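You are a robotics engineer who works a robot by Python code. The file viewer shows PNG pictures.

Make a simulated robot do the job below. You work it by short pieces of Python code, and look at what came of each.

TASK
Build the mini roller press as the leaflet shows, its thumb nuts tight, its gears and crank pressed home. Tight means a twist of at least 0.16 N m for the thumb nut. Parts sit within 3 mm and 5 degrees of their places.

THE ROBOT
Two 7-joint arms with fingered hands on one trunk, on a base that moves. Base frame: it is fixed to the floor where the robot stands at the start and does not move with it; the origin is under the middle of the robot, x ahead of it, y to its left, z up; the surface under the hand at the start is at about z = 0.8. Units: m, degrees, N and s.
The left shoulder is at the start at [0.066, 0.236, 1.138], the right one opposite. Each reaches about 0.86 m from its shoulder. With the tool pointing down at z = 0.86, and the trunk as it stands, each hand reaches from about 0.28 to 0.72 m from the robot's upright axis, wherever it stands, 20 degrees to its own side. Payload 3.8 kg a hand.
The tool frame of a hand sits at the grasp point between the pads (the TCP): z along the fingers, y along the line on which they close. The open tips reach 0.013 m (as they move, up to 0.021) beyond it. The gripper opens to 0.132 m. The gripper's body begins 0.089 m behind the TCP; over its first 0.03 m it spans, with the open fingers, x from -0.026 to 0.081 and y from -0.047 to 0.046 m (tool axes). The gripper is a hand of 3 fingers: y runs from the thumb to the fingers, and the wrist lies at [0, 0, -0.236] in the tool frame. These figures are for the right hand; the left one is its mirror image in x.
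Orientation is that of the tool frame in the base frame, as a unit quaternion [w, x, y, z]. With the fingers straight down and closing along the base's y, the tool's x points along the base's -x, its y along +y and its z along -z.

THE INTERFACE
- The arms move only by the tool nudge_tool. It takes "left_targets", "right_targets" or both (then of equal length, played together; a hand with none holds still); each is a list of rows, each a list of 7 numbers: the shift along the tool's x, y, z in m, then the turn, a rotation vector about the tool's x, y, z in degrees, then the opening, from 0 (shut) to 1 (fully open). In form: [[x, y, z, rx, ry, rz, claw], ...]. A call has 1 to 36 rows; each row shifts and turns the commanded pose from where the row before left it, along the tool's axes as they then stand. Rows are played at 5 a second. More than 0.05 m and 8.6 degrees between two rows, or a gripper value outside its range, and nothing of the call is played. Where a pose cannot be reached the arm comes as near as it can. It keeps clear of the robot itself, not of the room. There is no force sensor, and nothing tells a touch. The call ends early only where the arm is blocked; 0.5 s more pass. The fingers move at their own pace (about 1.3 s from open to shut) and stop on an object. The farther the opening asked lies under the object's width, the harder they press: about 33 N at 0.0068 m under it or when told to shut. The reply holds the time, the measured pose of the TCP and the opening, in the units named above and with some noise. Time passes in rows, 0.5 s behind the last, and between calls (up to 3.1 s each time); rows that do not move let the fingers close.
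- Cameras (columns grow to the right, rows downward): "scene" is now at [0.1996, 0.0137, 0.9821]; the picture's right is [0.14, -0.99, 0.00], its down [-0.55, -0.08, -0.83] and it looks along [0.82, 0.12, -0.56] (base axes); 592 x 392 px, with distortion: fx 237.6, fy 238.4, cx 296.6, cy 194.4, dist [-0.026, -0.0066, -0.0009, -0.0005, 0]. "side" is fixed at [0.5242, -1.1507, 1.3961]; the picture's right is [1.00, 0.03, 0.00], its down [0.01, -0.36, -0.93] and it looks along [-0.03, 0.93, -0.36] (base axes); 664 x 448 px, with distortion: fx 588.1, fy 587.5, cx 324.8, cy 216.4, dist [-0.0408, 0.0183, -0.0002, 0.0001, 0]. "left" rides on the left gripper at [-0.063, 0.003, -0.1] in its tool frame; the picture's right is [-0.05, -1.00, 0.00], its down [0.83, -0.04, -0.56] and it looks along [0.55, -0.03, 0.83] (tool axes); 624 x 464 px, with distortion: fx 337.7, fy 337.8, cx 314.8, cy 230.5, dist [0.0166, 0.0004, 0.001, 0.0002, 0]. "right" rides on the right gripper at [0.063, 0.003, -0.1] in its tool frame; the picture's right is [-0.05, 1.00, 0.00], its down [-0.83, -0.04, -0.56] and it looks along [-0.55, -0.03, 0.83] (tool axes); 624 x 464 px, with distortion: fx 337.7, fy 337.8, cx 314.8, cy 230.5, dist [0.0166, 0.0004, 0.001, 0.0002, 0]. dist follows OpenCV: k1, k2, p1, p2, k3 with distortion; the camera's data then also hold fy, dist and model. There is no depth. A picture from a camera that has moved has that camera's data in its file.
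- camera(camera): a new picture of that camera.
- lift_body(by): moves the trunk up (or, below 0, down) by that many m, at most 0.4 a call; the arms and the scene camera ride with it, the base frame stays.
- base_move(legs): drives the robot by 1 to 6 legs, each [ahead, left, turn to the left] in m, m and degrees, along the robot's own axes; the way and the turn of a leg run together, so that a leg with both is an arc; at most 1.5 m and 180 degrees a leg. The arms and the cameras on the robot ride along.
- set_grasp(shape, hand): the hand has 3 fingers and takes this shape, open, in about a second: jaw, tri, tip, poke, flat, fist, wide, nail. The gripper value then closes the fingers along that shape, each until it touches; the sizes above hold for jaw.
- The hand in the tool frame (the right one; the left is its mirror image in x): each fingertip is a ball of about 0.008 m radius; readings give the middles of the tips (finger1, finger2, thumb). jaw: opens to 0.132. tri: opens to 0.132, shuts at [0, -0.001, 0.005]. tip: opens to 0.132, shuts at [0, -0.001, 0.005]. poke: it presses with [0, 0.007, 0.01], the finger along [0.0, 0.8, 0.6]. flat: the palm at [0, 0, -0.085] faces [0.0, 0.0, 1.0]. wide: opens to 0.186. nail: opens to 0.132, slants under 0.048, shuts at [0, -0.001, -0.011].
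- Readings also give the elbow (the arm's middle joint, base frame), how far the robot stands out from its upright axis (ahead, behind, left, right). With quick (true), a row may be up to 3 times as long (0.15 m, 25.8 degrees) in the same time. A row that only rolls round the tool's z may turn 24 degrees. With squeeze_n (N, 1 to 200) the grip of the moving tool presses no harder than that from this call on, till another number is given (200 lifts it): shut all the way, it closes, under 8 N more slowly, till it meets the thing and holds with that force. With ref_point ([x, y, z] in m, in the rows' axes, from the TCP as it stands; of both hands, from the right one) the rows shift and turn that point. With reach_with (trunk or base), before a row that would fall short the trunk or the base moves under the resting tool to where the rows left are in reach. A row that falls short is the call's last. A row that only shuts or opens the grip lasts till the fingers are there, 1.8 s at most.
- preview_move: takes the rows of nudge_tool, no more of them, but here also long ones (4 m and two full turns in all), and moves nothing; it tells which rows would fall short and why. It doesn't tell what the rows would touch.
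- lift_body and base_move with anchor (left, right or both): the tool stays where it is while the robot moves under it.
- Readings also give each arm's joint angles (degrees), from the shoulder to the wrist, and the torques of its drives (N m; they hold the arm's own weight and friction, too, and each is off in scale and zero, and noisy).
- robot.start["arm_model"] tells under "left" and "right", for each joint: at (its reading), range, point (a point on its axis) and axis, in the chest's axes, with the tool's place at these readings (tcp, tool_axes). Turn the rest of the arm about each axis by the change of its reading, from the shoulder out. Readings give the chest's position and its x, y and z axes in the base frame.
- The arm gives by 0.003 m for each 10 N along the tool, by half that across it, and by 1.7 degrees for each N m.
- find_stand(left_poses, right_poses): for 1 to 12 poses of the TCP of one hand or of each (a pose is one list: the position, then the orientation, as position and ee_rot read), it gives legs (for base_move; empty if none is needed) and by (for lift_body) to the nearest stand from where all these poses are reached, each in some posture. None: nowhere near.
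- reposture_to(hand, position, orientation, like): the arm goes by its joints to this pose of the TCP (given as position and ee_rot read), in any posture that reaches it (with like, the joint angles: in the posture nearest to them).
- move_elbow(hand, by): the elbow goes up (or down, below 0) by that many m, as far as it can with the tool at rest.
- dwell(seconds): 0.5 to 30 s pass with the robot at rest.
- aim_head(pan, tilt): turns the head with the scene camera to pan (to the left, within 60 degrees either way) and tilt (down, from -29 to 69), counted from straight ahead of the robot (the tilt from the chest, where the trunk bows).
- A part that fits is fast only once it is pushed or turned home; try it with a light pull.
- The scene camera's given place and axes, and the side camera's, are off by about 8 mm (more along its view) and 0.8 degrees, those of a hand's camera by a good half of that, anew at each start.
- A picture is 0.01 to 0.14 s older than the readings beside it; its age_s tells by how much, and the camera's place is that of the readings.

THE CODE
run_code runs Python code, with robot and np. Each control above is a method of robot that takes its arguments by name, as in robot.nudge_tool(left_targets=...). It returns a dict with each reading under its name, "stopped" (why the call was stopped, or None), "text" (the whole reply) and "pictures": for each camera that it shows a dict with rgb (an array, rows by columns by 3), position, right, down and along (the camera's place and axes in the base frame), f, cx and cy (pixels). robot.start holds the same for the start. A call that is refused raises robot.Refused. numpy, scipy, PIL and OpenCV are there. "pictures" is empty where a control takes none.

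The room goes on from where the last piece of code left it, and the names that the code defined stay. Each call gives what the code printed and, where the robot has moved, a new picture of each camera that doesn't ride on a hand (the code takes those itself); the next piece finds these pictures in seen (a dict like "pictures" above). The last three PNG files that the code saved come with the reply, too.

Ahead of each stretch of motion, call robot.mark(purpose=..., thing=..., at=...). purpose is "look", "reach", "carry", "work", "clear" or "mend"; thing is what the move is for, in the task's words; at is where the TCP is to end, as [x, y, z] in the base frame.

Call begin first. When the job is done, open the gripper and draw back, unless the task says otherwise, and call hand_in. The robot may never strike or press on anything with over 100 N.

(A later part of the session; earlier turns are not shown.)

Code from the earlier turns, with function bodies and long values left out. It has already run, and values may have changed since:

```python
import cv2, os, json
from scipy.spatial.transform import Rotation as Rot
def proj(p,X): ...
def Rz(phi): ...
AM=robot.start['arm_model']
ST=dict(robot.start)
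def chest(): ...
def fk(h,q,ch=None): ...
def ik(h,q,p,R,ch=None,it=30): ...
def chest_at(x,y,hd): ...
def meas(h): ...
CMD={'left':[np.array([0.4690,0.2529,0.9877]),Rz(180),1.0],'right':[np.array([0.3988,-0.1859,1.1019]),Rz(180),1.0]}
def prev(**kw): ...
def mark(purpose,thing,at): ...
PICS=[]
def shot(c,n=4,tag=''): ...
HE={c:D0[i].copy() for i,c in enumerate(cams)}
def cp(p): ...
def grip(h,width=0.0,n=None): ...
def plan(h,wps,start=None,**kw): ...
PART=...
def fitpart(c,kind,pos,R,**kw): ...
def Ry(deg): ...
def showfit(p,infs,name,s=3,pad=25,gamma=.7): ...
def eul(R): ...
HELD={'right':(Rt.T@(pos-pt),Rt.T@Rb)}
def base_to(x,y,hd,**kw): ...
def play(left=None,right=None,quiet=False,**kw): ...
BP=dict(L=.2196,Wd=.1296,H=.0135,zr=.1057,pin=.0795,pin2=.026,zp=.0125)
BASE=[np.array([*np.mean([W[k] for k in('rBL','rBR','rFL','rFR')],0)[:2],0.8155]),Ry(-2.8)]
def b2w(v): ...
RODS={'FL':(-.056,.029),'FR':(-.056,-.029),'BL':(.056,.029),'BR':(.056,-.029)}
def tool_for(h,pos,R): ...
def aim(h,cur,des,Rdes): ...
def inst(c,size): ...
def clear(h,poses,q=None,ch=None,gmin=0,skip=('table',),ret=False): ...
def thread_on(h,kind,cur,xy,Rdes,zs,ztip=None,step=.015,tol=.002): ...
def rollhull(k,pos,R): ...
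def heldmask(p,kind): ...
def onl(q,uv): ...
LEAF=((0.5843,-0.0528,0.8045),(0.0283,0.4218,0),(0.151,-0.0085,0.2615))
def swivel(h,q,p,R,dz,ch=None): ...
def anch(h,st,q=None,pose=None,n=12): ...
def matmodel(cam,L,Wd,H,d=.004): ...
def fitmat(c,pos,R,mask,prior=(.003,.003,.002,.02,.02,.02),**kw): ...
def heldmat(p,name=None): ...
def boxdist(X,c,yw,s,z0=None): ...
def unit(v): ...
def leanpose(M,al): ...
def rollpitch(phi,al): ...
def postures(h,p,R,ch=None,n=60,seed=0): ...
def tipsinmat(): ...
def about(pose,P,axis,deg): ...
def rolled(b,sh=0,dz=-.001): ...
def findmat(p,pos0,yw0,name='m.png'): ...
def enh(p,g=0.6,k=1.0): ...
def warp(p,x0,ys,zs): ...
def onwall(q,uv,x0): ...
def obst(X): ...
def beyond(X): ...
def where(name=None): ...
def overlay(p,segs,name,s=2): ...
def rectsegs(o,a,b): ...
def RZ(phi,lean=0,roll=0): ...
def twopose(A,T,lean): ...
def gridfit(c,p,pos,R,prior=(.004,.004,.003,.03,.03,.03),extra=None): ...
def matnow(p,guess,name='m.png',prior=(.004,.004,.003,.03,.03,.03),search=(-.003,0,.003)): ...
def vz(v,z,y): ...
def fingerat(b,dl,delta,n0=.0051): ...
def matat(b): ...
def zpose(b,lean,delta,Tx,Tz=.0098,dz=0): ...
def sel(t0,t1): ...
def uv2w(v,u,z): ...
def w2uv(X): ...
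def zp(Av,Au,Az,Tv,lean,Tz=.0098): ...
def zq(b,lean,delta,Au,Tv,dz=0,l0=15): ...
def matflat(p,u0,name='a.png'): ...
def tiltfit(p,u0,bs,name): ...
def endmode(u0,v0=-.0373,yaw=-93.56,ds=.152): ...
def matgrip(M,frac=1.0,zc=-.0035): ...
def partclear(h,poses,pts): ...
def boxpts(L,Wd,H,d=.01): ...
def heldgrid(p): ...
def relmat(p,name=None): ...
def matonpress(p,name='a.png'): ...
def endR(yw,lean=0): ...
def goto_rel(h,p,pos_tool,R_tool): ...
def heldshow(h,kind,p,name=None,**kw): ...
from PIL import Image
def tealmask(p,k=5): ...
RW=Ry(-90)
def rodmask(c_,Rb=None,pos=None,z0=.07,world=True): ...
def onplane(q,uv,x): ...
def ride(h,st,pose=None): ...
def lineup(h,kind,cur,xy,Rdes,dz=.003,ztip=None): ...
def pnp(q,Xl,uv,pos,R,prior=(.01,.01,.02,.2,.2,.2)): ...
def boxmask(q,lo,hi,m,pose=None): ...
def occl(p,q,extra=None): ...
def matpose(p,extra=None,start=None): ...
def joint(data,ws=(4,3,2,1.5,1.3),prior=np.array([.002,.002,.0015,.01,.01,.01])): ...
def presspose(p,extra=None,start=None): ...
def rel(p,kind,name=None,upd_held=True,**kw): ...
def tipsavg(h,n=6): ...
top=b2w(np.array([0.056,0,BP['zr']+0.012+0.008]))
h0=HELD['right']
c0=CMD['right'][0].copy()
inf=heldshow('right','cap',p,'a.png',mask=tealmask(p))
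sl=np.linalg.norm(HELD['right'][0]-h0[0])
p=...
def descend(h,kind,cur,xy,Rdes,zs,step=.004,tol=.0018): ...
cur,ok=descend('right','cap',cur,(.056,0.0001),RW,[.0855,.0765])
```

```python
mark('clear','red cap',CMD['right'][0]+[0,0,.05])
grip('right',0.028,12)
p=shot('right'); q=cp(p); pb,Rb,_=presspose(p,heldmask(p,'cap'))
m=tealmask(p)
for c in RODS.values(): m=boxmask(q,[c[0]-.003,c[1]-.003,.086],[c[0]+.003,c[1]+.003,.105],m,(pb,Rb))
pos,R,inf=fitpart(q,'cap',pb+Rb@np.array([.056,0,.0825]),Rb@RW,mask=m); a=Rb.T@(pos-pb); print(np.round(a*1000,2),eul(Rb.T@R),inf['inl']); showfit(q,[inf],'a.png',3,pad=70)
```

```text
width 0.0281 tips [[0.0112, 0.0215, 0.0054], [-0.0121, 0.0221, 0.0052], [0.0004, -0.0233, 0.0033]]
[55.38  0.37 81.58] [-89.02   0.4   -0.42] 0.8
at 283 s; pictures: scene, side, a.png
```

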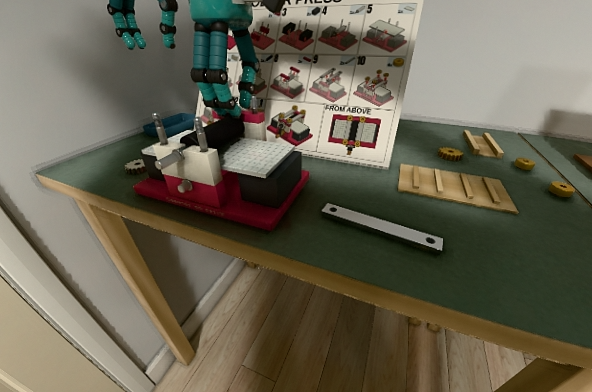

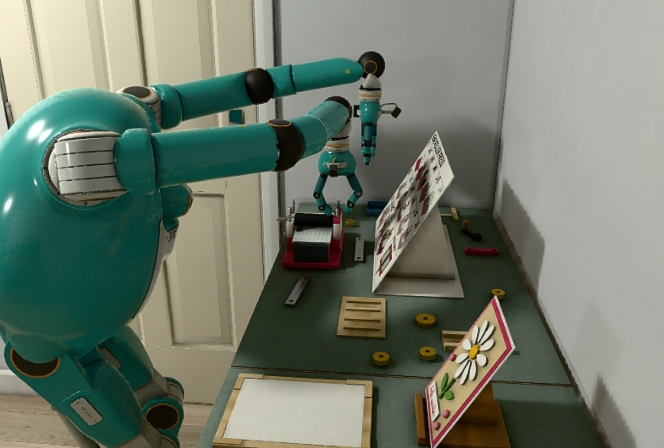

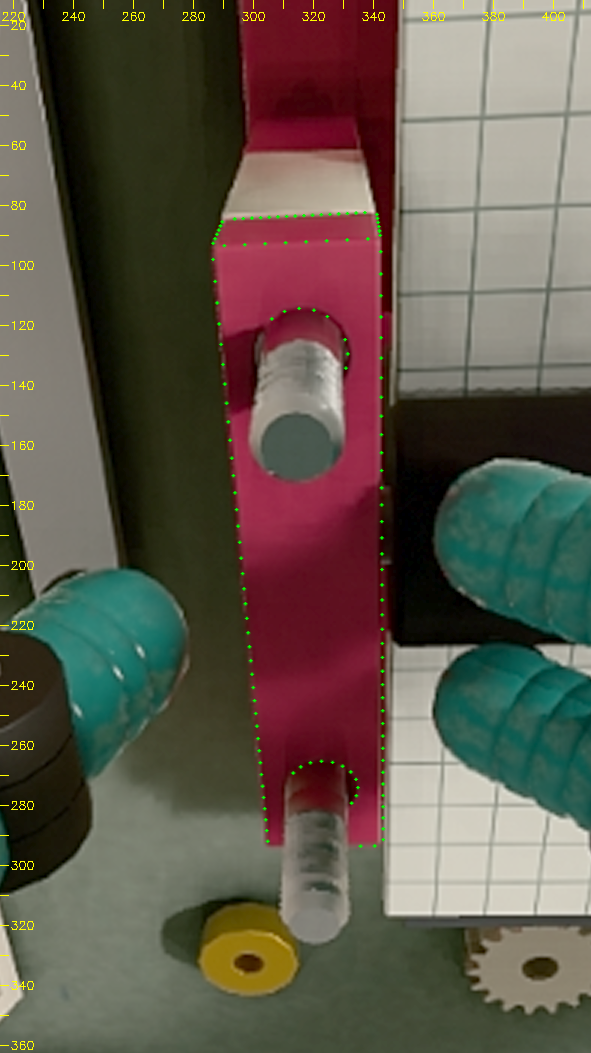

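```python
inst((0.056,0,0.0762),(0.016,0.0796,0.012))
q,e,pts=ik('right',np.array(ST['right_joint angles']),*CMD['right'][:2]); print(np.round(pts,3), [np.linalg.norm(pts[i]-pts[j]) for i,j in((1,3),(3,5))])
print(list(HE.keys()),HE)
```

```text
[[ 0.09  -0.23   1.125]
 [ 0.127 -0.285  1.144]
 [ 0.213 -0.24   1.14 ]
 [ 0.398 -0.107  1.135]
 [ 0.449 -0.022  1.137]
 [ 0.496  0.175  1.145]
 [ 0.497  0.176  1.09 ]] [np.float64(0.32380195700584863), np.float64(0.2990855648786802)]
['scene', 'side', 'left', 'right'] {'scene': array([ 0.0004,  0.0041, -0.0172,  0.0012, -0.0038,  0.0034]), 'side': array([ 0.0018,  0.0047, -0.0055,  0.0093, -0.0049,  0.0004]), 'left': array([ 0.0033,  0.0053, -0.0075, -0.0035, -0.0031, -0.0009]), 'right': array([-0.0017, -0.0043,  0.0096, -0.005 ,  0.0019, -0.0033])}
at 283 s; pictures: none, as the robot has not moved
```

```python
print(LEAF)
def armclear(pts):
    arm=np.vstack([np.linspace([*pts[5],.042],[*pts[3],.052],14),[[*pts[3],.066]],np.linspace([*pts[3],.055],[*pts[1],.06],8)])
    D=obst(arm[:,:3]); return {k:(d-arm[:,3]).min() for k,d in D.items() if k in('leaflet','prop','backwall','leftwall','card','lever')}
def best_sw(h,st,p,R,q0):
    ch=chest_at(*st); q,e,pts=ik(h,q0,p,R,ch,it=80)
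    if e>1e-3: return None
    out=[]
    for k in range(14):
        c=armclear(pts); out.append((min(c.values()),c['leaflet'],pts[3].copy(),q.copy()))
        q2=swivel(h,q,p,R,.02,ch); q2,e,pts2=ik(h,q2,p,R,ch)
        if pts2[3][2]-pts[3][2]<.003: break
        q,pts=q2,pts2
    return out
K2=np.array([.858,.168,.8165])
for h,sts,q0,R in(('right',[(0.17,0.0,45),(0.17,0.05,45),(0.17,0.1,45),(0.17,0.1,35),(0.17,0.15,35),(0.17,0.15,25),(0.12,0.05,60),(0.093,0.011,60),(0.17,0.05,60)],[100,50,-60,70,90,-95,0],Rz(180)),
                  ('left',[(0.17,0.05,-38),(0.17,0.0,-38),(0.17,0.0,-30),(0.17,-0.03,-25),(0.17,-0.03,-45),(0.17,0.0,-20),(0.14,-0.05,-45),(0.093,-0.11,-60)],[100,50,-60,70,-90,95,0],Rz(0))):
    for st in sts:
        o=best_sw(h,st,K2,R,q0)
        if o is None: print(h,st,'no'); continue
        b=max(o,key=lambda t:t[0]); print(h,st,'first %.0f elb'%(o[0][1]*1000),o[0][2].round(3),'| best %.0f leaf %.0f'%(b[0]*1000,b[1]*1000),b[2].round(3),b[3].round(),'| top leaf %.0f'%(o[-1][1]*1000),o[-1][2].round(3))
```

```text
((0.5843, -0.0528, 0.8045), (0.0283, 0.4218, 0), (0.151, -0.0085, 0.2615))
right (0.17, 0.0, 45) first -33 elb [ 0.705 -0.086  1.091] | best 20 leaf 20 [ 0.681 -0.01   1.216] [ 120.   52. -144.   62.  146.  -52.  -41.] | top leaf 20 [ 0.681 -0.01   1.216]
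right (0.17, 0.05, 45) first -28 elb [ 0.708 -0.087  1.098] | best 27 leaf 27 [ 0.691 -0.007  1.229] [ 121.   61. -143.   71.  138.  -50.  -39.] | top leaf 27 [ 0.691 -0.007  1.229]
right (0.17, 0.1, 45) first -20 elb [ 0.704 -0.082  1.109] | best 30 leaf 30 [0.694 0.    1.239] [ 123.   69. -144.   78.  133.  -48.  -39.] | top leaf 30 [0.694 0.    1.239]
right (0.17, 0.1, 35) first -36 elb [ 0.682 -0.071  1.09 ] | best 19 leaf 19 [0.668 0.01  1.222] [ 121.   51. -143.   65.  144.  -51.  -46.] | top leaf 19 [0.668 0.01  1.222]
right (0.17, 0.15, 35) first -33 elb [ 0.678 -0.067  1.096] | best 23 leaf 23 [0.671 0.02  1.233] [ 123.   59. -144.   72.  139.  -48.  -47.] | top leaf 23 [0.671 0.02  1.233]
right (0.17, 0.15, 25) first -41 elb [ 0.651 -0.045  1.086] | best 8 leaf 8 [0.641 0.031 1.207] [ 120.   41. -144.   57.  150.  -54.  -54.] | top leaf 8 [0.641 0.031 1.207]
right (0.12, 0.05, 60) first -10 elb [ 0.682 -0.059  1.135] | best 20 leaf 20 [0.673 0.006 1.223] [ 118.   84. -144.   71.  133.  -51.  -44.] | top leaf 20 [0.673 0.006 1.223]
right (0.093, 0.011, 60) first -28 elb [ 0.657 -0.046  1.11 ] | best 6 leaf 6 [0.644 0.02  1.2  ] [ 112.   74. -144.   56.  146.  -56.  -52.] | top leaf 6 [0.644 0.02  1.2  ]
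right (0.17, 0.05, 60) first 13 elb [ 0.727 -0.082  1.153] | best 36 leaf 36 [ 0.719 -0.024  1.236] [ 124.   90. -144.   86.  120.  -49.  -30.] | top leaf 36 [ 0.719 -0.024  1.236]
left (0.17, 0.05, -38) no
left (0.17, 0.0, -38) no
left (0.17, 0.0, -30) first -28 elb [0.621 0.338 1.12 ] | best 12 leaf 12 [0.64  0.263 1.234] [ 122.   76. -145.   77.  -48.   49.  119.] | top leaf 12 [0.64  0.263 1.234]
left (0.17, -0.03, -25) first -35 elb [0.606 0.32  1.108] | best 9 leaf 9 [0.628 0.243 1.229] [ 120.   70. -145.   72.  -43.   50.  113.] | top leaf 9 [0.628 0.243 1.229]
left (0.17, -0.03, -45) no
left (0.17, 0.0, -20) first -39 elb [0.607 0.325 1.091] | best 6 leaf 6 [0.623 0.245 1.221] [ 120.   58. -145.   65.  -36.   51.  112.] | top leaf 6 [0.623 0.245 1.221]
left (0.14, -0.05, -45) no
left (0.093, -0.11, -60) no
at 283 s; pictures: none, as the robot has not moved
```

```python
print(chest()); 
def chest_l(st,dz,pitch,dx=0):
    Rr=Ry(st[2]); return np.array([st[0],st[1],0])+Rr@np.array([.0227+dx,-.002,1.1333+dz]),Rr@Rot.from_euler('y',pitch,degrees=True).as_matrix()
def best_sw(h,ch,p,R,q0):
    q,e,pts=ik(h,q0,p,R,ch,it=120)
    if e>1e-3: return None
    out=[]
    for k in range(14):
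        c=armclear(pts); out.append((min(c.values()),c['leaflet'],pts[3].copy(),q.copy()))
        q2=swivel(h,q,p,R,.02,ch); q2,e,pts2=ik(h,q2,p,R,ch)
        if pts2[3][2]-pts[3][2]<.003: break
        q,pts=q2,pts2
    return out
for dz,pt_ in((.1,19.4),(.1,0),(.18,0)):
  print('---- lift',dz,pt_)
  for h,sts,q0,R in(('right',[(0.17,0.0,45),(0.17,0.1,45),(0.17,0.1,35),(0.17,0.15,25),(0.12,0.05,60)],[100,50,-60,70,90,-95,0],Rz(180)),
                  ('left',[(0.17,0.05,-38),(0.17,0.0,-30),(0.17,-0.03,-45),(0.17,0.0,-20)],[100,50,-60,70,-90,95,90],Rz(0))):
    for st in sts:
        o=best_sw(h,chest_l(st,dz,pt_),K2,R,q0)
        if o is None: print(h,st,'no'); continue
        b=max(o,key=lambda t:t[1]); print(h,st,'first %.0f elb'%(o[0][1]*1000),o[0][2].round(3),o[0][3].round(),'| best leaf %.0f'%(b[1]*1000),b[2].round(3),b[3].round())
# what does find_stand say about a very high pose?
from scipy.spatial.transform import Rotation
def quat(R): x,y,z,w=Rot.from_matrix(R).as_quat(); return [float(w),float(x),float(y),float(z)]
for z in(1.3,1.45,1.6):
    r=robot.find_stand(right_poses=[[0.5,-0.2,z]+quat(Rz(180))]); print(z,r['text'][:300])
```

```text
(array([ 0.0392, -0.0628,  1.1316]), array([[ 0.9276, -0.1849,  0.3248],
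       [ 0.1745,  0.9828,  0.0611],
       [-0.3305,  0.    ,  0.9438]]))
---- lift 0.1 19.4
right (0.17, 0.0, 45) first -4 elb [ 0.69  -0.063  1.142] [ 77.  53. -65.  52.  83. -73. -30.] | best leaf 26 [0.683 0.008 1.236] [ 105.   47. -140.   51.  147.  -47.  -44.]
right (0.17, 0.1, 45) first 7 elb [ 0.699 -0.062  1.161] [ 67.  69. -64.  70.  85. -69. -29.] | best leaf 38 [0.704 0.036 1.273] [ 108.   61. -143.   70.  139.  -38.  -44.]
right (0.17, 0.1, 35) first -10 elb [ 0.671 -0.048  1.142] [ 77.  52. -66.  56.  82. -73. -35.] | best leaf 25 [0.672 0.038 1.248] [ 108.   44. -145.   55.  151.  -44.  -52.]
right (0.17, 0.15, 25) first -18 elb [ 0.639 -0.017  1.137] [ 82.  41. -68.  46.  81. -74. -44.] | best leaf 14 [0.644 0.051 1.225] [ 107.   34. -144.   45.  154.  -50.  -58.]
right (0.12, 0.05, 60) first 9 elb [ 0.68  -0.036  1.18 ] [ 57.  79. -61.  63.  96. -64. -35.] | best leaf 29 [0.677 0.054 1.262] [ 101.   73. -144.   62.  150.  -41.  -54.]
left (0.17, 0.05, -38) first 5 elb [0.658 0.334 1.201] [ 63.  82. -72.  76. -85.  60. 136.] | best leaf 33 [0.684 0.247 1.283] [ 107.   74. -144.   75.  -43.   35.  121.]
left (0.17, 0.0, -30) first -11 elb [0.626 0.318 1.168] [ 63.  73. -62.  69. -91.  67. 129.] | best leaf 26 [0.663 0.226 1.272] [ 107.   66. -145.   68.  -36.   38.  111.]
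left (0.17, -0.03, -45) no
left (0.17, 0.0, -20) first -23 elb [0.606 0.301 1.144] [ 74.  57. -64.  56. -97.  73. 124.] | best leaf 15 [0.637 0.22  1.247] [ 107.   49. -145.   55.  -28.   44.  107.]
---- lift 0.1 0
right (0.17, 0.0, 45) first -2 elb [ 0.686 -0.056  1.151] [ 61.  45. -72.  48.  86. -71. -32.] | best leaf 24 [0.674 0.017 1.235] [  86.   37. -145.   48.  155.  -47.  -48.]
right (0.17, 0.1, 45) no
right (0.17, 0.1, 35) first -6 elb [ 0.668 -0.041  1.151] [ 61.  45. -72.  52.  84. -71. -36.] | best leaf 23 [0.667 0.04  1.244] [  88.   36. -144.   52.  153.  -45.  -53.]
right (0.17, 0.15, 25) first -15 elb [ 0.634 -0.007  1.146] [ 66.  33. -73.  41.  84. -72. -46.] | best leaf 10 [0.636 0.053 1.218] [  86.   26. -144.   40.  157.  -51.  -60.]
right (0.12, 0.05, 60) no
left (0.17, 0.05, -38) first -1 elb [0.652 0.338 1.186] [ 44.  74. -68.  74. -90.  63. 136.] | best leaf 33 [0.683 0.241 1.284] [  87.   66. -144.   73.  -40.   35.  118.]
left (0.17, 0.0, -30) first -11 elb [0.625 0.314 1.17 ] [ 48.  67. -67.  66. -92.  67. 128.] | best leaf 26 [0.662 0.221 1.272] [  86.   58. -145.   66.  -33.   38.  110.]
left (0.17, -0.03, -45) no
left (0.17, 0.0, -20) first -19 elb [0.606 0.293 1.153] [ 59.  50. -71.  52. -94.  71. 122.] | best leaf 14 [0.633 0.216 1.244] [  86.   42. -145.   52.  -26.   45.  105.]
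---- lift 0.18 0
right (0.17, 0.0, 45) first 1 elb [0.643 0.005 1.183] [ 58.  30. -71.  20.  87. -64. -47.] | best leaf 7 [0.645 0.02  1.201] [  67.   28. -127.   20.  144.  -56.  -51.]
right (0.17, 0.1, 45) no
right (0.17, 0.1, 35) first 1 elb [0.642 0.008 1.185] [ 58.  33. -73.  31.  85. -64. -47.] | best leaf 15 [0.645 0.054 1.23 ] [  74.   27. -145.   30.  160.  -48.  -59.]
right (0.17, 0.15, 25) no
right (0.12, 0.05, 60) no
left (0.17, 0.05, -38) no
left (0.17, 0.0, -30) no
left (0.17, -0.03, -45) no
left (0.17, 0.0, -20) first -9 elb [0.597 0.238 1.181] [ 54.  37. -65.  30. -98.  65. 111.] | best leaf 8 [0.618 0.196 1.229] [  72.   32. -145.   30.  -18.   49.   99.]
1.3 legs: [[0.075, 0.0, 0.0]]
by: 0.0
1.45 legs: None
by: None
1.6 legs: None
by: None
at 283 s; pictures: scene, side
```

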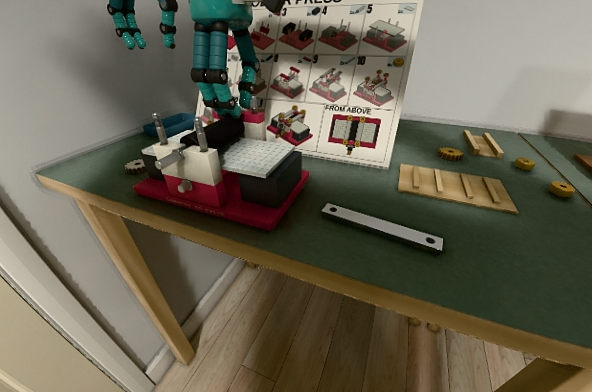

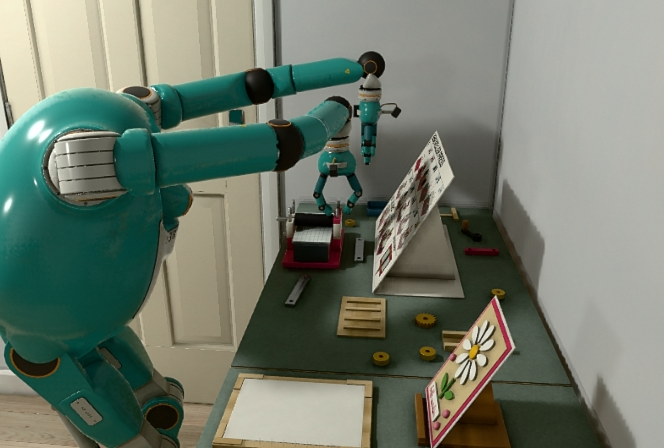

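```python
sides=[P for P in PICS if P['cam']=='side']; print([(P['id'],P['base']) for P in sides])
s=shot('side',4); qs=cp(s)
def ell(ch,c,ax,n=40):
    th,ph=np.meshgrid(np.linspace(0,np.pi,n),np.linspace(0,2*np.pi,2*n)); U=np.c_[(np.sin(th)*np.cos(ph)).ravel(),(np.sin(th)*np.sin(ph)).ravel(),np.cos(th).ravel()]
    return ch[0]+(np.array(c)+U*ax)@ch[1].T
BODY=((0.03,0,-0.085),(0.19,0.2,0.25))
def drawbody(P,name):
    X=ell(chest_at(*P['base']),*BODY); uv=proj(cp(P),X); im=P['rgb'].copy(); cv2.polylines(im,[cv2.convexHull(uv.astype(np.int32))],True,(255,0,0),1); Image.fromarray(im).resize((1328,896)).save(name)
drawbody(s,'a.png')
big=max(sides,key=lambda P:P['base'][2]); print(big['base']); drawbody(big,'b.png')
res=[]
for x0 in(.15,.175):
  for y0 in(-.02,.02,.06,.1):
    for hd in(-30,-40,-50,-60):
        ch=chest_at(x0,y0,hd); row=[]
        for P_ in(K2,np.array([.865,.248,.822])):
            o=best_sw('left',ch,P_,Rz(90),[100,70,-90,80,-80,70,30]); row.append(max(t[1] for t in o) if o else -1)
        B=ell(ch,*BODY); d=min(obst(B)['rods'].min(),np.linalg.norm(B-b2w(np.array([-.093,0,.065])),axis=1).min()-.005)
        print((x0,y0,hd),'cap %.0f crank %.0f body %.0f leg %.0f'%(row[0]*1000,row[1]*1000,d*1000,np.hypot(x0-.37,y0+.275)*1000))
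```

```text
[(1, [-0.0028, -0.0, -0.0]), (8, [-0.0028, -0.0, -0.0]), (54, [0.082, -0.1024, 15.1]), (60, [0.082, -0.1024, 15.1]), (81, [0.1834, -0.0198, 48.0]), (87, [0.1834, -0.0198, 48.0]), (104, [0.1833, -0.0198, 48.0]), (128, [0.1127, -0.1005, 25.2])]
[0.1834, -0.0198, 48.0]
(0.15, -0.02, -30) cap 7 crank 5 body 111 leg 337
(0.15, -0.02, -40) cap 8 crank 7 body 112 leg 337
(0.15, -0.02, -50) cap 18 crank -1000 body 114 leg 337
(0.15, -0.02, -60) cap -1000 crank -1000 body 115 leg 337
(0.15, 0.02, -30) cap 8 crank 8 body 90 leg 368
(0.15, 0.02, -40) cap 11 crank 9 body 91 leg 368
(0.15, 0.02, -50) cap 6 crank 16 body 93 leg 368
(0.15, 0.02, -60) cap -1000 crank -1000 body 94 leg 368
(0.15, 0.06, -30) cap 9 crank 10 body 74 leg 401
(0.15, 0.06, -40) cap 13 crank 12 body 74 leg 401
(0.15, 0.06, -50) cap 12 crank 9 body 75 leg 401
(0.15, 0.06, -60) cap 26 crank -1000 body 75 leg 401
(0.15, 0.1, -30) cap 9 crank 11 body 58 leg 435
(0.15, 0.1, -40) cap 15 crank 14 body 58 leg 435
(0.15, 0.1, -50) cap 15 crank 9 body 58 leg 435
(0.15, 0.1, -60) cap 28 crank -1000 body 59 leg 435
(0.175, -0.02, -30) cap 12 crank 10 body 92 leg 321
(0.175, -0.02, -40) cap 11 crank 8 body 94 leg 321
(0.175, -0.02, -50) cap 26 crank -1000 body 95 leg 321
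(0.175, -0.02, -60) cap -1000 crank -1000 body 97 leg 321
(0.175, 0.02, -30) cap 14 crank 13 body 70 leg 354
(0.175, 0.02, -40) cap 15 crank 11 body 71 leg 354
(0.175, 0.02, -50) cap 28 crank 24 body 72 leg 354
(0.175, 0.02, -60) cap -1000 crank -1000 body 74 leg 354
(0.175, 0.06, -30) cap 16 crank 15 body 53 leg 388
(0.175, 0.06, -40) cap 17 crank 14 body 53 leg 388
(0.175, 0.06, -50) cap 11 crank 28 body 55 leg 388
(0.175, 0.06, -60) cap 33 crank -1000 body 56 leg 388
(0.175, 0.1, -30) cap 16 crank 17 body 38 leg 423
(0.175, 0.1, -40) cap 21 crank 18 body 39 leg 423
(0.175, 0.1, -50) cap 18 crank 30 body 39 leg 423
(0.175, 0.1, -60) cap 34 crank -1000 body 40 leg 423
at 283 s; pictures: a.png, b.png
```

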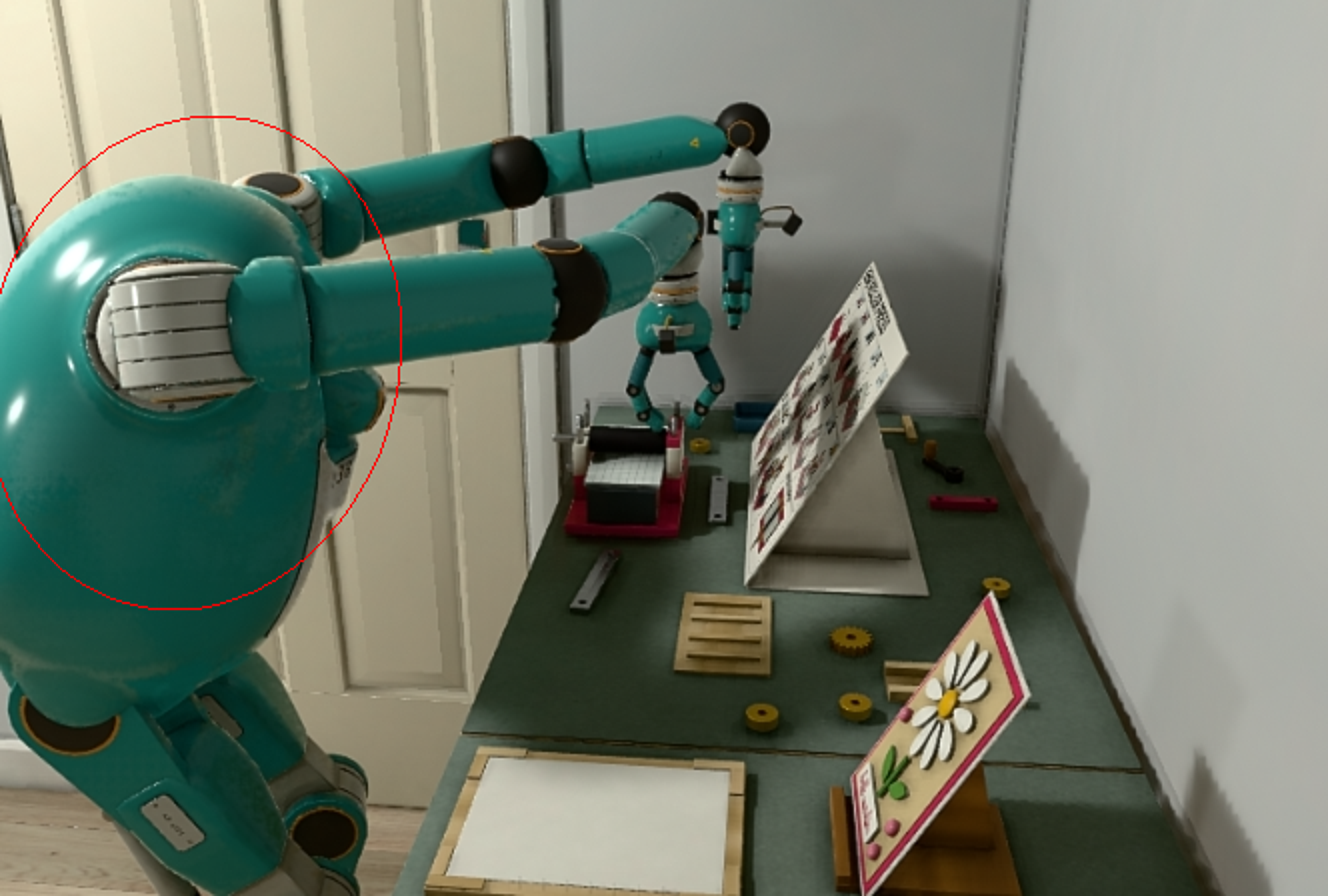

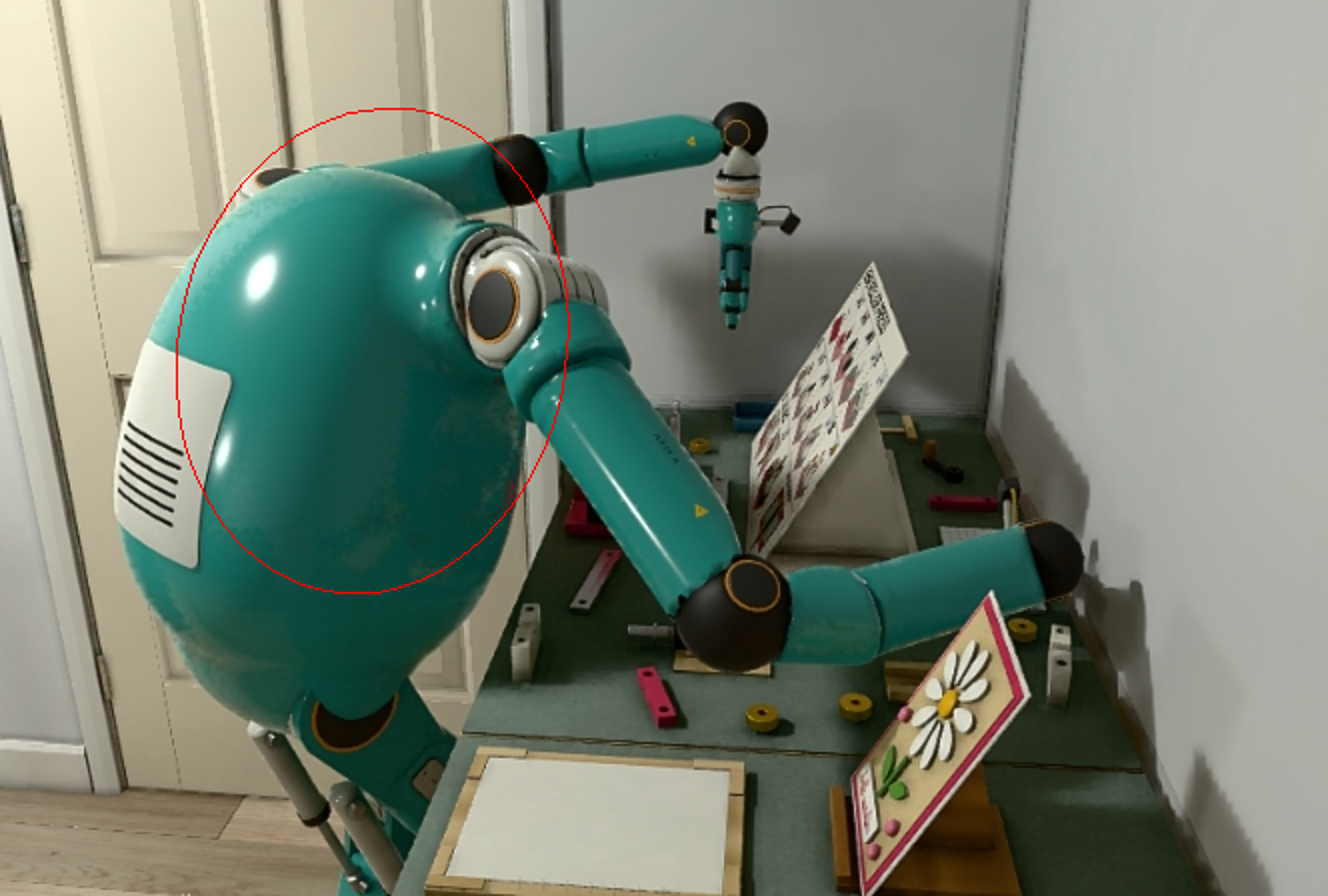

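```python
from scipy.optimize import minimize
BODY=((-0.015,0,-0.14),(0.185,0.2,0.26))
def bestpost(h,ch,p,R,seeds,marg=4):
    lim=np.array(AM[h]['range']); best=None
    for q0 in seeds:
        q0,e,_=ik(h,q0,p,R,ch,it=100)
        def con(x):
            p1,R1,_,_=fk(h,np.degrees(x),ch); return np.r_[p1-p,Rot.from_matrix(R1@R.T).as_rotvec()*.3]
        f=lambda x:-armclear(fk(h,np.degrees(x),ch)[2])['leaflet']*10
        r=minimize(f,np.radians(q0),method='SLSQP',bounds=np.radians(np.c_[lim[:,0]+marg,lim[:,1]-marg]),constraints=dict(type='eq',fun=con),options=dict(maxiter=60,ftol=1e-5))
        if np.abs(con(r.x)).max()<1e-3 and(best is None or r.fun<best[0]): best=(r.fun,np.degrees(r.x))
    return best
for st in [(.175,.05,-35),(.175,.05,-45),(.175,.05,-55),(.195,.03,-40),(.195,.06,-35),(.195,.06,-45),(.195,.06,-55),(.195,.09,-45),(.21,.06,-45)]:
    ch=chest_at(*st); B=ell(ch,*BODY); d=min(obst(B)['rods'].min(),np.linalg.norm(B-b2w(np.array([-.093,0,.065])),axis=1).min()-.005); print(st,'body-press %.0f table %.0f'%(d*1000,obst(B)['table'].min()*1000))
    for nm,P_,R_ in(('cap',K2,Rz(-3)),('crank',np.array([.865,.248,.822]),Rz(111))):
        b=bestpost('left',ch,P_,R_,[[120,80,-140,80,-45,45,120 if nm=='cap' else 10],[90,90,-100,80,-60,60,120 if nm=='cap' else 10]])
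        if b: pts=fk('left',b[1],ch)[2]; print('   ',nm,'%.0f'%(-b[0]*100),b[1].round(),pts[3].round(3))
        else: print('   ',nm,'none')
```

```text
(0.175, 0.05, -35) body-press 68 table 99
    cap 16 [ 123.   80. -143.   82.  -55.   49.  125.] [0.659 0.294 1.237]
    crank 14 [ 122.   90. -143.   80.  -56.   51. -130.] [0.641 0.343 1.231]
(0.175, 0.05, -45) body-press 59 table 93
    cap 15 [ 124.  100. -143.   90.  -67.   52.  130.] [0.663 0.311 1.228]
    crank 10 [ 125.  110. -143.   86.  -68.   56. -127.] [0.637 0.358 1.217]
(0.175, 0.05, -55) body-press 50 table 85
    cap 32 [-33. 141. -29.  91.  10.  33.  79.] [0.673 0.146 1.287]
    crank 34 [ -18.  131.  -43.   88.   -2.   36. -168.] [0.67  0.216 1.283]
(0.195, 0.03, -40) body-press 56 table 79
    cap 18 [ 125.   96. -143.   92.  -67.   50.  131.] [0.669 0.312 1.234]
    crank 12 [ 125.  106. -143.   88.  -68.   54. -126.] [0.641 0.359 1.223]
(0.195, 0.06, -35) body-press 47 table 83
    cap 21 [ 124.   82. -143.   88.  -59.   48.  131.] [0.675 0.31  1.242]
    crank 17 [ 124.   92. -143.   86.  -62.   51. -124.] [0.654 0.364 1.235]
(0.195, 0.06, -45) body-press 40 table 78
    cap 18 [ 126.  102. -143.   95.  -72.   52.  136.] [0.678 0.33  1.229]
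    crank 34 [ -35.  143.  -21.   88.    2.   35. -165.] [0.671 0.228 1.285]
(0.195, 0.06, -55) body-press 30 table 70
    cap 36 [-29. 143. -31.  97.   8.  29.  81.] [0.687 0.154 1.297]
    crank 38 [ -15.  133.  -46.   94.   -1.   32. -168.] [0.684 0.219 1.295]
(0.195, 0.09, -45) body-press 31 table 79
    cap 22 [ 126.   97. -143.   95.  -69.   51.  138.] [0.689 0.335 1.234]
    crank 15 [ 127.  109. -143.   93.  -73.   55. -117.] [0.659 0.393 1.22 ]
(0.21, 0.06, -45) body-press 26 table 65
    cap 20 [ 128.  104. -143.   99.  -75.   53.  139.] [0.687 0.341 1.227]
    crank 37 [ -31.  143.  -24.   93.    0.   33. -164.] [0.681 0.231 1.293]
at 283 s; pictures: none, as the robot has not moved
```

```python
for st in [(.19,.02,50),(.19,.02,60),(.19,.06,45),(.19,.06,55),(.19,.06,65),(.19,.10,45),(.19,.10,55),(.19,.10,65),(.19,.14,50)]:
    ch=chest_at(*st); B=ell(ch,*BODY); d=min(obst(B)['rods'].min(),np.linalg.norm(B-b2w(np.array([-.093,0,.065])),axis=1).min()-.005); print(st,'body-press %.0f table %.0f'%(d*1000,obst(B)['table'].min()*1000))
    for nm,P_,R_ in(('cap',K2,Rz(177)),('crank',np.array([.865,.248,.822]),Rz(111))):
        q,e,pts=ik('right',[95,70,-65,80,85,-85,0 if nm=='cap' else 60],P_,R_,ch,it=100)
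        b=bestpost('right',ch,P_,R_,[[120,70,-140,80,130,-50,-30 if nm=='cap' else 30]])
        if b: p2=fk('right',b[1],ch)[2]; print('   ',nm,'natural %.0f'%(armclear(pts)['leaflet']*1000),pts[3].round(3),'best %.0f'%(-b[0]*100),b[1].round(),p2[3].round(3))
        else: print('   ',nm,'none')
```

```text
(0.19, 0.02, 50) body-press 100 table 66
    cap natural -3 [ 0.739 -0.099  1.118] best 36 [ 122.   68. -140.   79.  129.  -49.  -27.] [ 0.721 -0.027  1.234]
    crank natural -28 [ 0.731 -0.016  1.103] best 27 [ 118.   54. -140.   61.  142.  -55.   34.] [0.705 0.047 1.211]
(0.19, 0.02, 60) body-press 97 table 57
    cap natural 23 [ 0.751 -0.092  1.154] best 42 [ 124.   86. -143.   88.  119.  -49.  -21.] [ 0.739 -0.034  1.239]
    crank natural -5 [ 0.754 -0.022  1.124] best 39 [ 121.   72. -141.   74.  132.  -51.   40.] [0.729 0.045 1.231]
(0.19, 0.06, 45) body-press 82 table 72
    cap natural -9 [ 0.728 -0.094  1.115] best 34 [ 124.   64. -143.   79.  133.  -47.  -31.] [ 0.711 -0.013  1.24 ]
    crank natural -27 [ 0.724 -0.012  1.102] best 27 [ 121.   51. -143.   62.  145.  -53.   31.] [0.697 0.06  1.218]
(0.19, 0.06, 55) body-press 77 table 64
    cap natural 17 [ 0.741 -0.09   1.149] best 40 [ 125.   83. -143.   89.  120.  -48.  -24.] [ 0.732 -0.027  1.241]
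    crank natural -9 [ 0.748 -0.02   1.122] best 39 [ 121.   70. -140.   76.  130.  -51.   40.] [0.727 0.047 1.231]
(0.19, 0.06, 65) body-press 71 table 55
    cap natural 35 [ 0.742 -0.065  1.201] best 40 [ 127.  104. -143.   96.  107.  -53.  -19.] [ 0.74  -0.045  1.226]
    crank natural 28 [ 0.757 -0.012  1.16 ] best 44 [ 124.   88. -143.   85.  121.  -50.   45.] [0.743 0.041 1.237]
(0.19, 0.1, 45) body-press 62 table 75
    cap natural -4 [ 0.723 -0.089  1.126] best 35 [ 124.   71. -143.   84.  127.  -47.  -30.] [ 0.713 -0.011  1.244]
    crank natural -22 [ 0.729 -0.014  1.108] best 33 [ 122.   58. -143.   71.  139.  -50.   33.] [0.705 0.064 1.232]
(0.19, 0.1, 55) body-press 59 table 66
    cap natural 21 [ 0.733 -0.079  1.167] best 39 [ 125.   91. -143.   93.  114.  -49.  -24.] [ 0.729 -0.028  1.239]
    crank natural 3 [ 0.747 -0.016  1.134] best 41 [ 124.   76. -143.   82.  127.  -49.   40.] [0.73  0.054 1.241]
(0.19, 0.1, 65) body-press 53 table 57
    cap natural 36 [ 0.731 -0.044  1.221] best 38 [ -6. 116. -14.  97. 115. -49. -24.] [ 0.727 -0.028  1.237]
    crank natural 34 [ 0.751 -0.     1.18 ] best 44 [ 125.   96. -143.   90.  114.  -51.   45.] [0.744 0.038 1.234]
(0.19, 0.14, 50) body-press 42 table 72
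    cap natural 13 [ 0.72  -0.075  1.16 ] best 36 [ 125.   88. -143.   92.  115.  -48.  -27.] [ 0.719 -0.018  1.241]
    crank natural -1 [ 0.736 -0.012  1.131] best 40 [ 124.   74. -143.   83.  127.  -48.   37.] [0.722 0.061 1.243]
at 283 s; pictures: none, as the robot has not moved
```

```python
def relposes(ps,st):
    """the same poses, seen from the robot, as if it stood at st"""
    x0,y0,h0=ST['robot x, y, heading']; Rr=Ry(h0-st[2])
    return [(np.array([x0,y0,0])+Rr@(p-np.array([st[0],st[1],0])),Rr@R,g) for p,R,g in ps]
c0=CMD['right'][0]
P0=np.array([0.675,-0.165,0.955])
ps0=plan('right',[(c0+[0,0,.045],None,None),((0.53,-0.06,0.96),Rz(-140),None),(P0,Rz(177),.036)],step=.04,blend=.03)
o=clear('right',ps0,ret=True); q0=o[-1][0]
for st in [(.19,.03,56),(.19,.02,60),(.19,.05,60)]:
    print(st)
    q,ch=anch('left',st); clear('left',[tuple(CMD['left'])],q,ch)
    q,ch=anch('right',st,q0,ps0[-1]); clear('right',[ps0[-1]],q,ch)
    ps1=plan('right',[((0.84,-0.12,0.95),None,None),((0.86,0.0,0.93),None,None),((0.858,0.168,0.90),None,None),((0.858,0.168,0.865),None,None)],start=ps0[-1],step=.035)
    o=clear('right',ps1,q,ch,ret=True)
    ps2=plan('right',[(K2,None,None)],start=ps1[-1],step=.02); clear('right',ps2,o[-1][0],ch)
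    q2=swivel('right',o[-1][0],*ps1[-1][:2],.06,ch); clear('right',ps2,q2,ch)
```

```text
right n 15 ikerr 0.0002 q end [101.  49. -62.  62.  87. -98. -42.] elbow [ 0.444 -0.351  1.15 ] {'hand-leaflet': (38, 12), 'hand-rods': (19, 0)}
(0.19, 0.03, 56)
left n 1 ikerr 0.0000 q end [116.  12. -64.  55. -92. 101. -81.] elbow [0.29  0.414 1.176] {}
right n 1 ikerr 0.0845 q end [ 78. 146. -85. 136. 107. -66. -25.] elbow [ 0.559 -0.294  1.301] {}
right n 17 ikerr 0.0751 q end [ 82.  91. -73.  89.  99. -76. -14.] elbow [ 0.744 -0.1    1.171] {'hand-leaflet': (30, 6), 'hand-prop': (38, 16), 'hand-backwall': (17, 9), 'arm-leaflet': (44, 16), 'arm-backwall': (26, 9)}
right n 5 ikerr 0.0001 q end [ 78.  88. -75.  87.  97. -70. -14.] elbow [ 0.747 -0.091  1.152] {'hand-prop': (25, 4), 'hand-backwall': (28, 0), 'arm-leaflet': (21, 4), 'arm-backwall': (37, 2)}
right n 5 ikerr 0.0001 q end [ 111.   86. -122.   86.  112.  -55.  -18.] elbow [ 0.741 -0.056  1.213] {'hand-prop': (25, 4), 'hand-backwall': (28, 0), 'arm-leaflet': (38, 4), 'arm-backwall': (37, 1)}
(0.19, 0.02, 60)
left n 1 ikerr 0.0000 q end [119.   5. -64.  45. -92. 100. -88.] elbow [0.288 0.379 1.18 ] {}
right n 1 ikerr 0.1467 q end [ 88. 141. -84. 137. 106. -72. -13.] elbow [ 0.605 -0.279  1.273] {}
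right n 17 ikerr 0.1391 q end [ 88.  96. -85.  91. 102. -71. -14.] elbow [ 0.746 -0.094  1.193] {'hand-leaflet': (30, 6), 'hand-prop': (38, 16), 'hand-backwall': (17, 9), 'arm-backwall': (26, 9)}
right n 5 ikerr 0.0001 q end [ 84.  93. -87.  89. 101. -64. -14.] elbow [ 0.75  -0.082  1.176] {'hand-prop': (25, 4), 'hand-backwall': (28, 0), 'arm-leaflet': (31, 4), 'arm-backwall': (37, 2)}
right n 5 ikerr 0.0001 q end [ 123.   87. -141.   88.  118.  -49.  -21.] elbow [ 0.74  -0.037  1.236] {'hand-prop': (25, 4), 'hand-backwall': (28, 0), 'arm-leaflet': (41, 4), 'arm-backwall': (37, 1)}
(0.19, 0.05, 60)
left n 1 ikerr 0.0000 q end [119.   5. -64.  50. -92. 100. -83.] elbow [0.289 0.407 1.178] {}
right n 1 ikerr 0.1446 q end [ 78. 144. -85. 132. 107. -66. -23.] elbow [ 0.591 -0.244  1.298] {}
right n 17 ikerr 0.1345 q end [ 78. 101. -75.  94. 102. -71. -16.] elbow [ 0.74  -0.091  1.194] {'hand-leaflet': (30, 6), 'hand-prop': (38, 16), 'hand-backwall': (17, 9), 'arm-backwall': (26, 9)}
right n 5 ikerr 0.0001 q end [ 74.  97. -78.  93. 100. -64. -15.] elbow [ 0.745 -0.08   1.177] {'hand-prop': (25, 4), 'hand-backwall': (28, 0), 'arm-leaflet': (30, 4), 'arm-backwall': (37, 2)}
right n 5 ikerr 0.0001 q end [ 126.   91. -144.   91.  115.  -49.  -21.] elbow [ 0.738 -0.033  1.239] {'hand-prop': (25, 4), 'hand-backwall': (28, 0), 'arm-leaflet': (41, 4), 'arm-backwall': (37, 1)}
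at 283 s; pictures: none, as the robot has not moved
```

```python
st=(.19,.03,58)
F=(np.array([.852,.155,1.06]),Rz(232),.036/.132)
S0=relposes([F],st)[0]; print(S0[0],eul(S0[1]))
ps0=plan('right',[(c0+[0,0,.05],None,None),((0.525,-0.10,1.0),Rz(-130),None),(S0[0],S0[1],.036)],step=.048,blend=.035)
o=clear('right',ps0,ret=True); q0=o[-1][0]; prev(right=ps0)
x0,y0,h0=ST['robot x, y, heading']
def arc(st,t):
    """the robot's place along base_to's arc"""
    x0,y0,h0=ST['robot x, y, heading']; th=np.radians(st[2]-h0); k=np.sinc(th/2/np.pi); d=Ry(-(h0+(st[2]-h0)/2))[:2,:2]@np.array([st[0]-x0,st[1]-y0])/k
    xy=np.array([x0,y0])+Ry(h0+(st[2]-h0)*t/2)[:2,:2]@d*t*np.sinc(th*t/2/np.pi); return (xy[0],xy[1],h0+(st[2]-h0)*t)
for t in np.linspace(0,1,11):
    s_=arc(st,t); print(np.round(s_,3),end=' '); clear('right',[ride('right',s_,ps0[-1])],q0,chest_at(*s_))
ch=chest_at(*st); ql,_=anch('left',st); clear('left',[tuple(CMD['left'])],ql,ch)
ps1=plan('right',[((0.856,0.165,0.92),Rz(232),None),((0.858,0.168,0.86),Rz(177),None)],start=F,step=.035)
o=clear('right',ps1,q0,ch,ret=True)
ps2=plan('right',[(K2,None,None)],start=ps1[-1],step=.02); clear('right',ps2,o[-1][0],ch)
```

```text
[ 0.5587 -0.4647  1.06  ] [-175.2    0.  -180. ]
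right n 17 ikerr 0.0002 q end [  88.   98.  -52.   86.  102. -105.  -70.] elbow [ 0.287 -0.558  1.213] {'hand-rods': (19, 0)}
every row is in reach
[ 0.017 -0.064 10.8  ] right n 1 ikerr 0.0002 q end [  88.   98.  -52.   86.  102. -105.  -70.] elbow [ 0.287 -0.558  1.213] {}
[ 0.037 -0.061 15.52 ] right n 1 ikerr 0.0002 q end [  88.   98.  -52.   86.  102. -105.  -70.] elbow [ 0.347 -0.532  1.213] {}
[ 0.057 -0.057 20.24 ] right n 1 ikerr 0.0002 q end [  88.   98.  -52.   86.  102. -105.  -70.] elbow [ 0.404 -0.501  1.213] {}
[ 0.076 -0.051 24.96 ] right n 1 ikerr 0.0002 q end [  88.   98.  -52.   86.  102. -105.  -70.] elbow [ 0.459 -0.465  1.213] {}
[ 0.095 -0.044 29.68 ] right n 1 ikerr 0.0002 q end [  88.   98.  -52.   86.  102. -105.  -70.] elbow [ 0.51  -0.424  1.213] {}
[ 0.113 -0.035 34.4  ] right n 1 ikerr 0.0002 q end [  88.   98.  -52.   86.  102. -105.  -70.] elbow [ 0.558 -0.38   1.213] {}
[ 0.131 -0.025 39.12 ] right n 1 ikerr 0.0002 q end [  88.   98.  -52.   86.  102. -105.  -70.] elbow [ 0.603 -0.332  1.213] {'hand-leaflet': (33, 0)}
[ 0.147 -0.013 43.84 ] right n 1 ikerr 0.0002 q end [  88.   98.  -52.   86.  102. -105.  -70.] elbow [ 0.643 -0.28   1.213] {'hand-leaflet': (37, 0)}
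[ 0.163  0.    48.56 ] right n 1 ikerr 0.0002 q end [  88.   98.  -52.   86.  102. -105.  -70.] elbow [ 0.678 -0.226  1.213] {'hand-backwall': (41, 0)}
[ 0.177  0.015 53.28 ] right n 1 ikerr 0.0002 q end [  88.   98.  -52.   86.  102. -105.  -70.] elbow [ 0.71  -0.168  1.213] {'hand-backwall': (32, 0), 'arm-backwall': (43, 0)}
[ 0.19  0.03 58.  ] right n 1 ikerr 0.0002 q end [  88.   98.  -52.   86.  102. -105.  -70.] elbow [ 0.736 -0.108  1.213] {'hand-backwall': (29, 0), 'arm-backwall': (42, 0)}
left n 1 ikerr 0.0000 q end [118.   9. -64.  51. -92. 100. -84.] elbow [0.289 0.402 1.177] {}
right n 13 ikerr 0.0001 q end [ 71.  93. -62.  90.  97. -76. -14.] elbow [ 0.746 -0.101  1.162] {'hand-prop': (36, 12), 'hand-backwall': (26, 3), 'arm-leaflet': (38, 12), 'arm-backwall': (37, 12)}
right n 5 ikerr 0.0002 q end [ 68.  90. -64.  88.  95. -72. -14.] elbow [ 0.748 -0.095  1.144] {'hand-prop': (25, 4), 'hand-backwall': (28, 0), 'arm-leaflet': (18, 4), 'arm-backwall': (37, 4)}
at 283 s; pictures: scene, side
```

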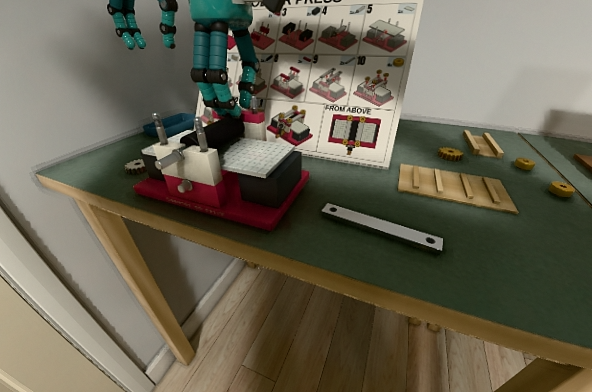

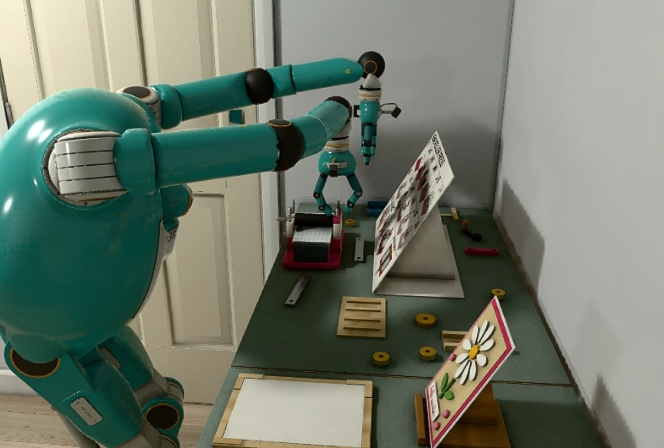

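```python
F=(np.array([.848,.15,1.07]),Rz(232),.036/.132); S0=relposes([F],st)[0]
ps0=plan('right',[(c0+[0,0,.05],None,None),((0.525,-0.10,1.0),Rz(-130),None),(S0[0],S0[1],.036)],step=.048,blend=.035)
mark('reach','red cap',K2)
play(right=ps0)
q0=np.array(ST['right_joint angles'])
for t in(.5,.6,.65,.7,.8,.9,1):
    s_=arc(st,t); print(np.round(s_,3),end=' '); clear('right',[ride('right',s_)],q0,chest_at(*s_))
```

```text
right t 287.1 pos [ 0.5503 -0.467   1.0681] err mm [-2.  -1.8 -1.9] rot err [-0.    0.11 -0.33] w 0.0372 q [89.4, 99.2, -53.1, 87.1, 103.1, -104.9, -69.9] elb [0.2798, -0.5566, 1.2223] tq [8.93, 9.41, 5.35, -0.63, -0.26, 0.12, 0.11]
[ 0.113 -0.035 34.4  ] right n 1 ikerr 0.0000 q end [  90.   99.  -53.   87.  103. -105.  -70.] elbow [ 0.553 -0.383  1.221] {}
[ 0.131 -0.025 39.12 ] right n 1 ikerr 0.0000 q end [  90.   99.  -53.   87.  103. -105.  -70.] elbow [ 0.598 -0.335  1.221] {'hand-leaflet': (36, 0)}
[ 0.139 -0.019 41.48 ] right n 1 ikerr 0.0000 q end [  90.   99.  -53.   87.  103. -105.  -70.] elbow [ 0.619 -0.31   1.221] {'hand-leaflet': (28, 0)}
[ 0.147 -0.013 43.84 ] right n 1 ikerr 0.0000 q end [  90.   99.  -53.   87.  103. -105.  -70.] elbow [ 0.638 -0.284  1.221] {'hand-leaflet': (35, 0)}
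[ 0.163  0.    48.56 ] right n 1 ikerr 0.0000 q end [  90.   99.  -53.   87.  103. -105.  -70.] elbow [ 0.674 -0.229  1.221] {}
[ 0.177  0.015 53.28 ] right n 1 ikerr 0.0000 q end [  90.   99.  -53.   87.  103. -105.  -70.] elbow [ 0.706 -0.172  1.221] {'hand-backwall': (36, 0)}
[ 0.19  0.03 58.  ] right n 1 ikerr 0.0000 q end [  90.   99.  -53.   87.  103. -105.  -70.] elbow [ 0.732 -0.112  1.221] {'hand-backwall': (33, 0)}
at 287 s; pictures: scene, side
```

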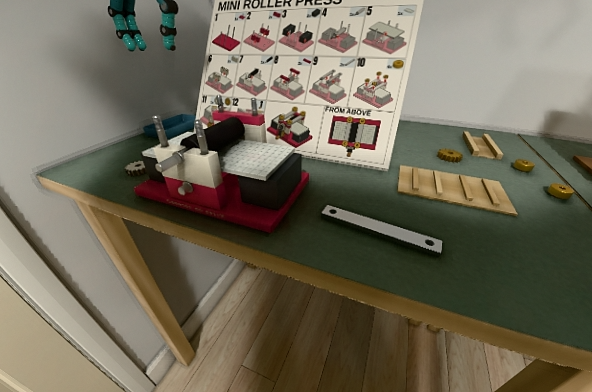

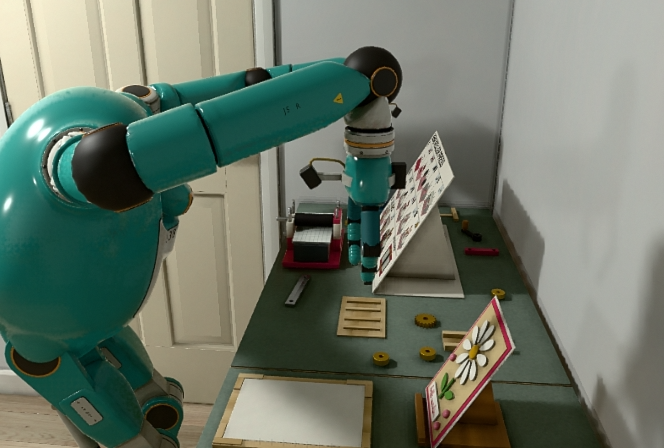

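```python
def sync(h,e0):
    p,R=meas(h); CMD[h][0]=p-np.array(e0)
e0=meas('right')[0]-CMD['right'][0]
base_to(*st,anchor='left')
p=shot('right'); Image.fromarray(p['rgb']).resize((1248,928),Image.LANCZOS).save('a.png')
```

```text
base [0.1912, 0.0283, 57.6] [0.581, 0.28, 0.314, 0.599] chest [0.2031, 0.0446, 1.1336]
left t 294.2 pos [0.5841 0.3834 0.9897] err mm [ 4.1 -1.6 -0.3] rot err [ 0.46 -0.01 -0.35] w 0.0656 q [118.0, 8.0, -64.7, 49.5, -92.2, 100.1, -84.6] elb [0.2902, 0.3939, 1.178] tq [16.63, 7.35, 5.22, 0.71, -0.11, 0.02, -0.19]
right t 294.2 pos [0.8484 0.1445 1.0687] err mm [-1.6  0.8 -1.3] rot err [-0.05  0.1   0.1 ] w 0.0372 q [89.8, 99.4, -52.8, 87.0, 103.1, -105.3, -70.0] elb [0.7306, -0.1203, 1.2207] tq [8.1, 9.27, 4.85, -0.64, -0.25, 0.08, 0.1]
at 294 s; pictures: scene, side, a.png
```

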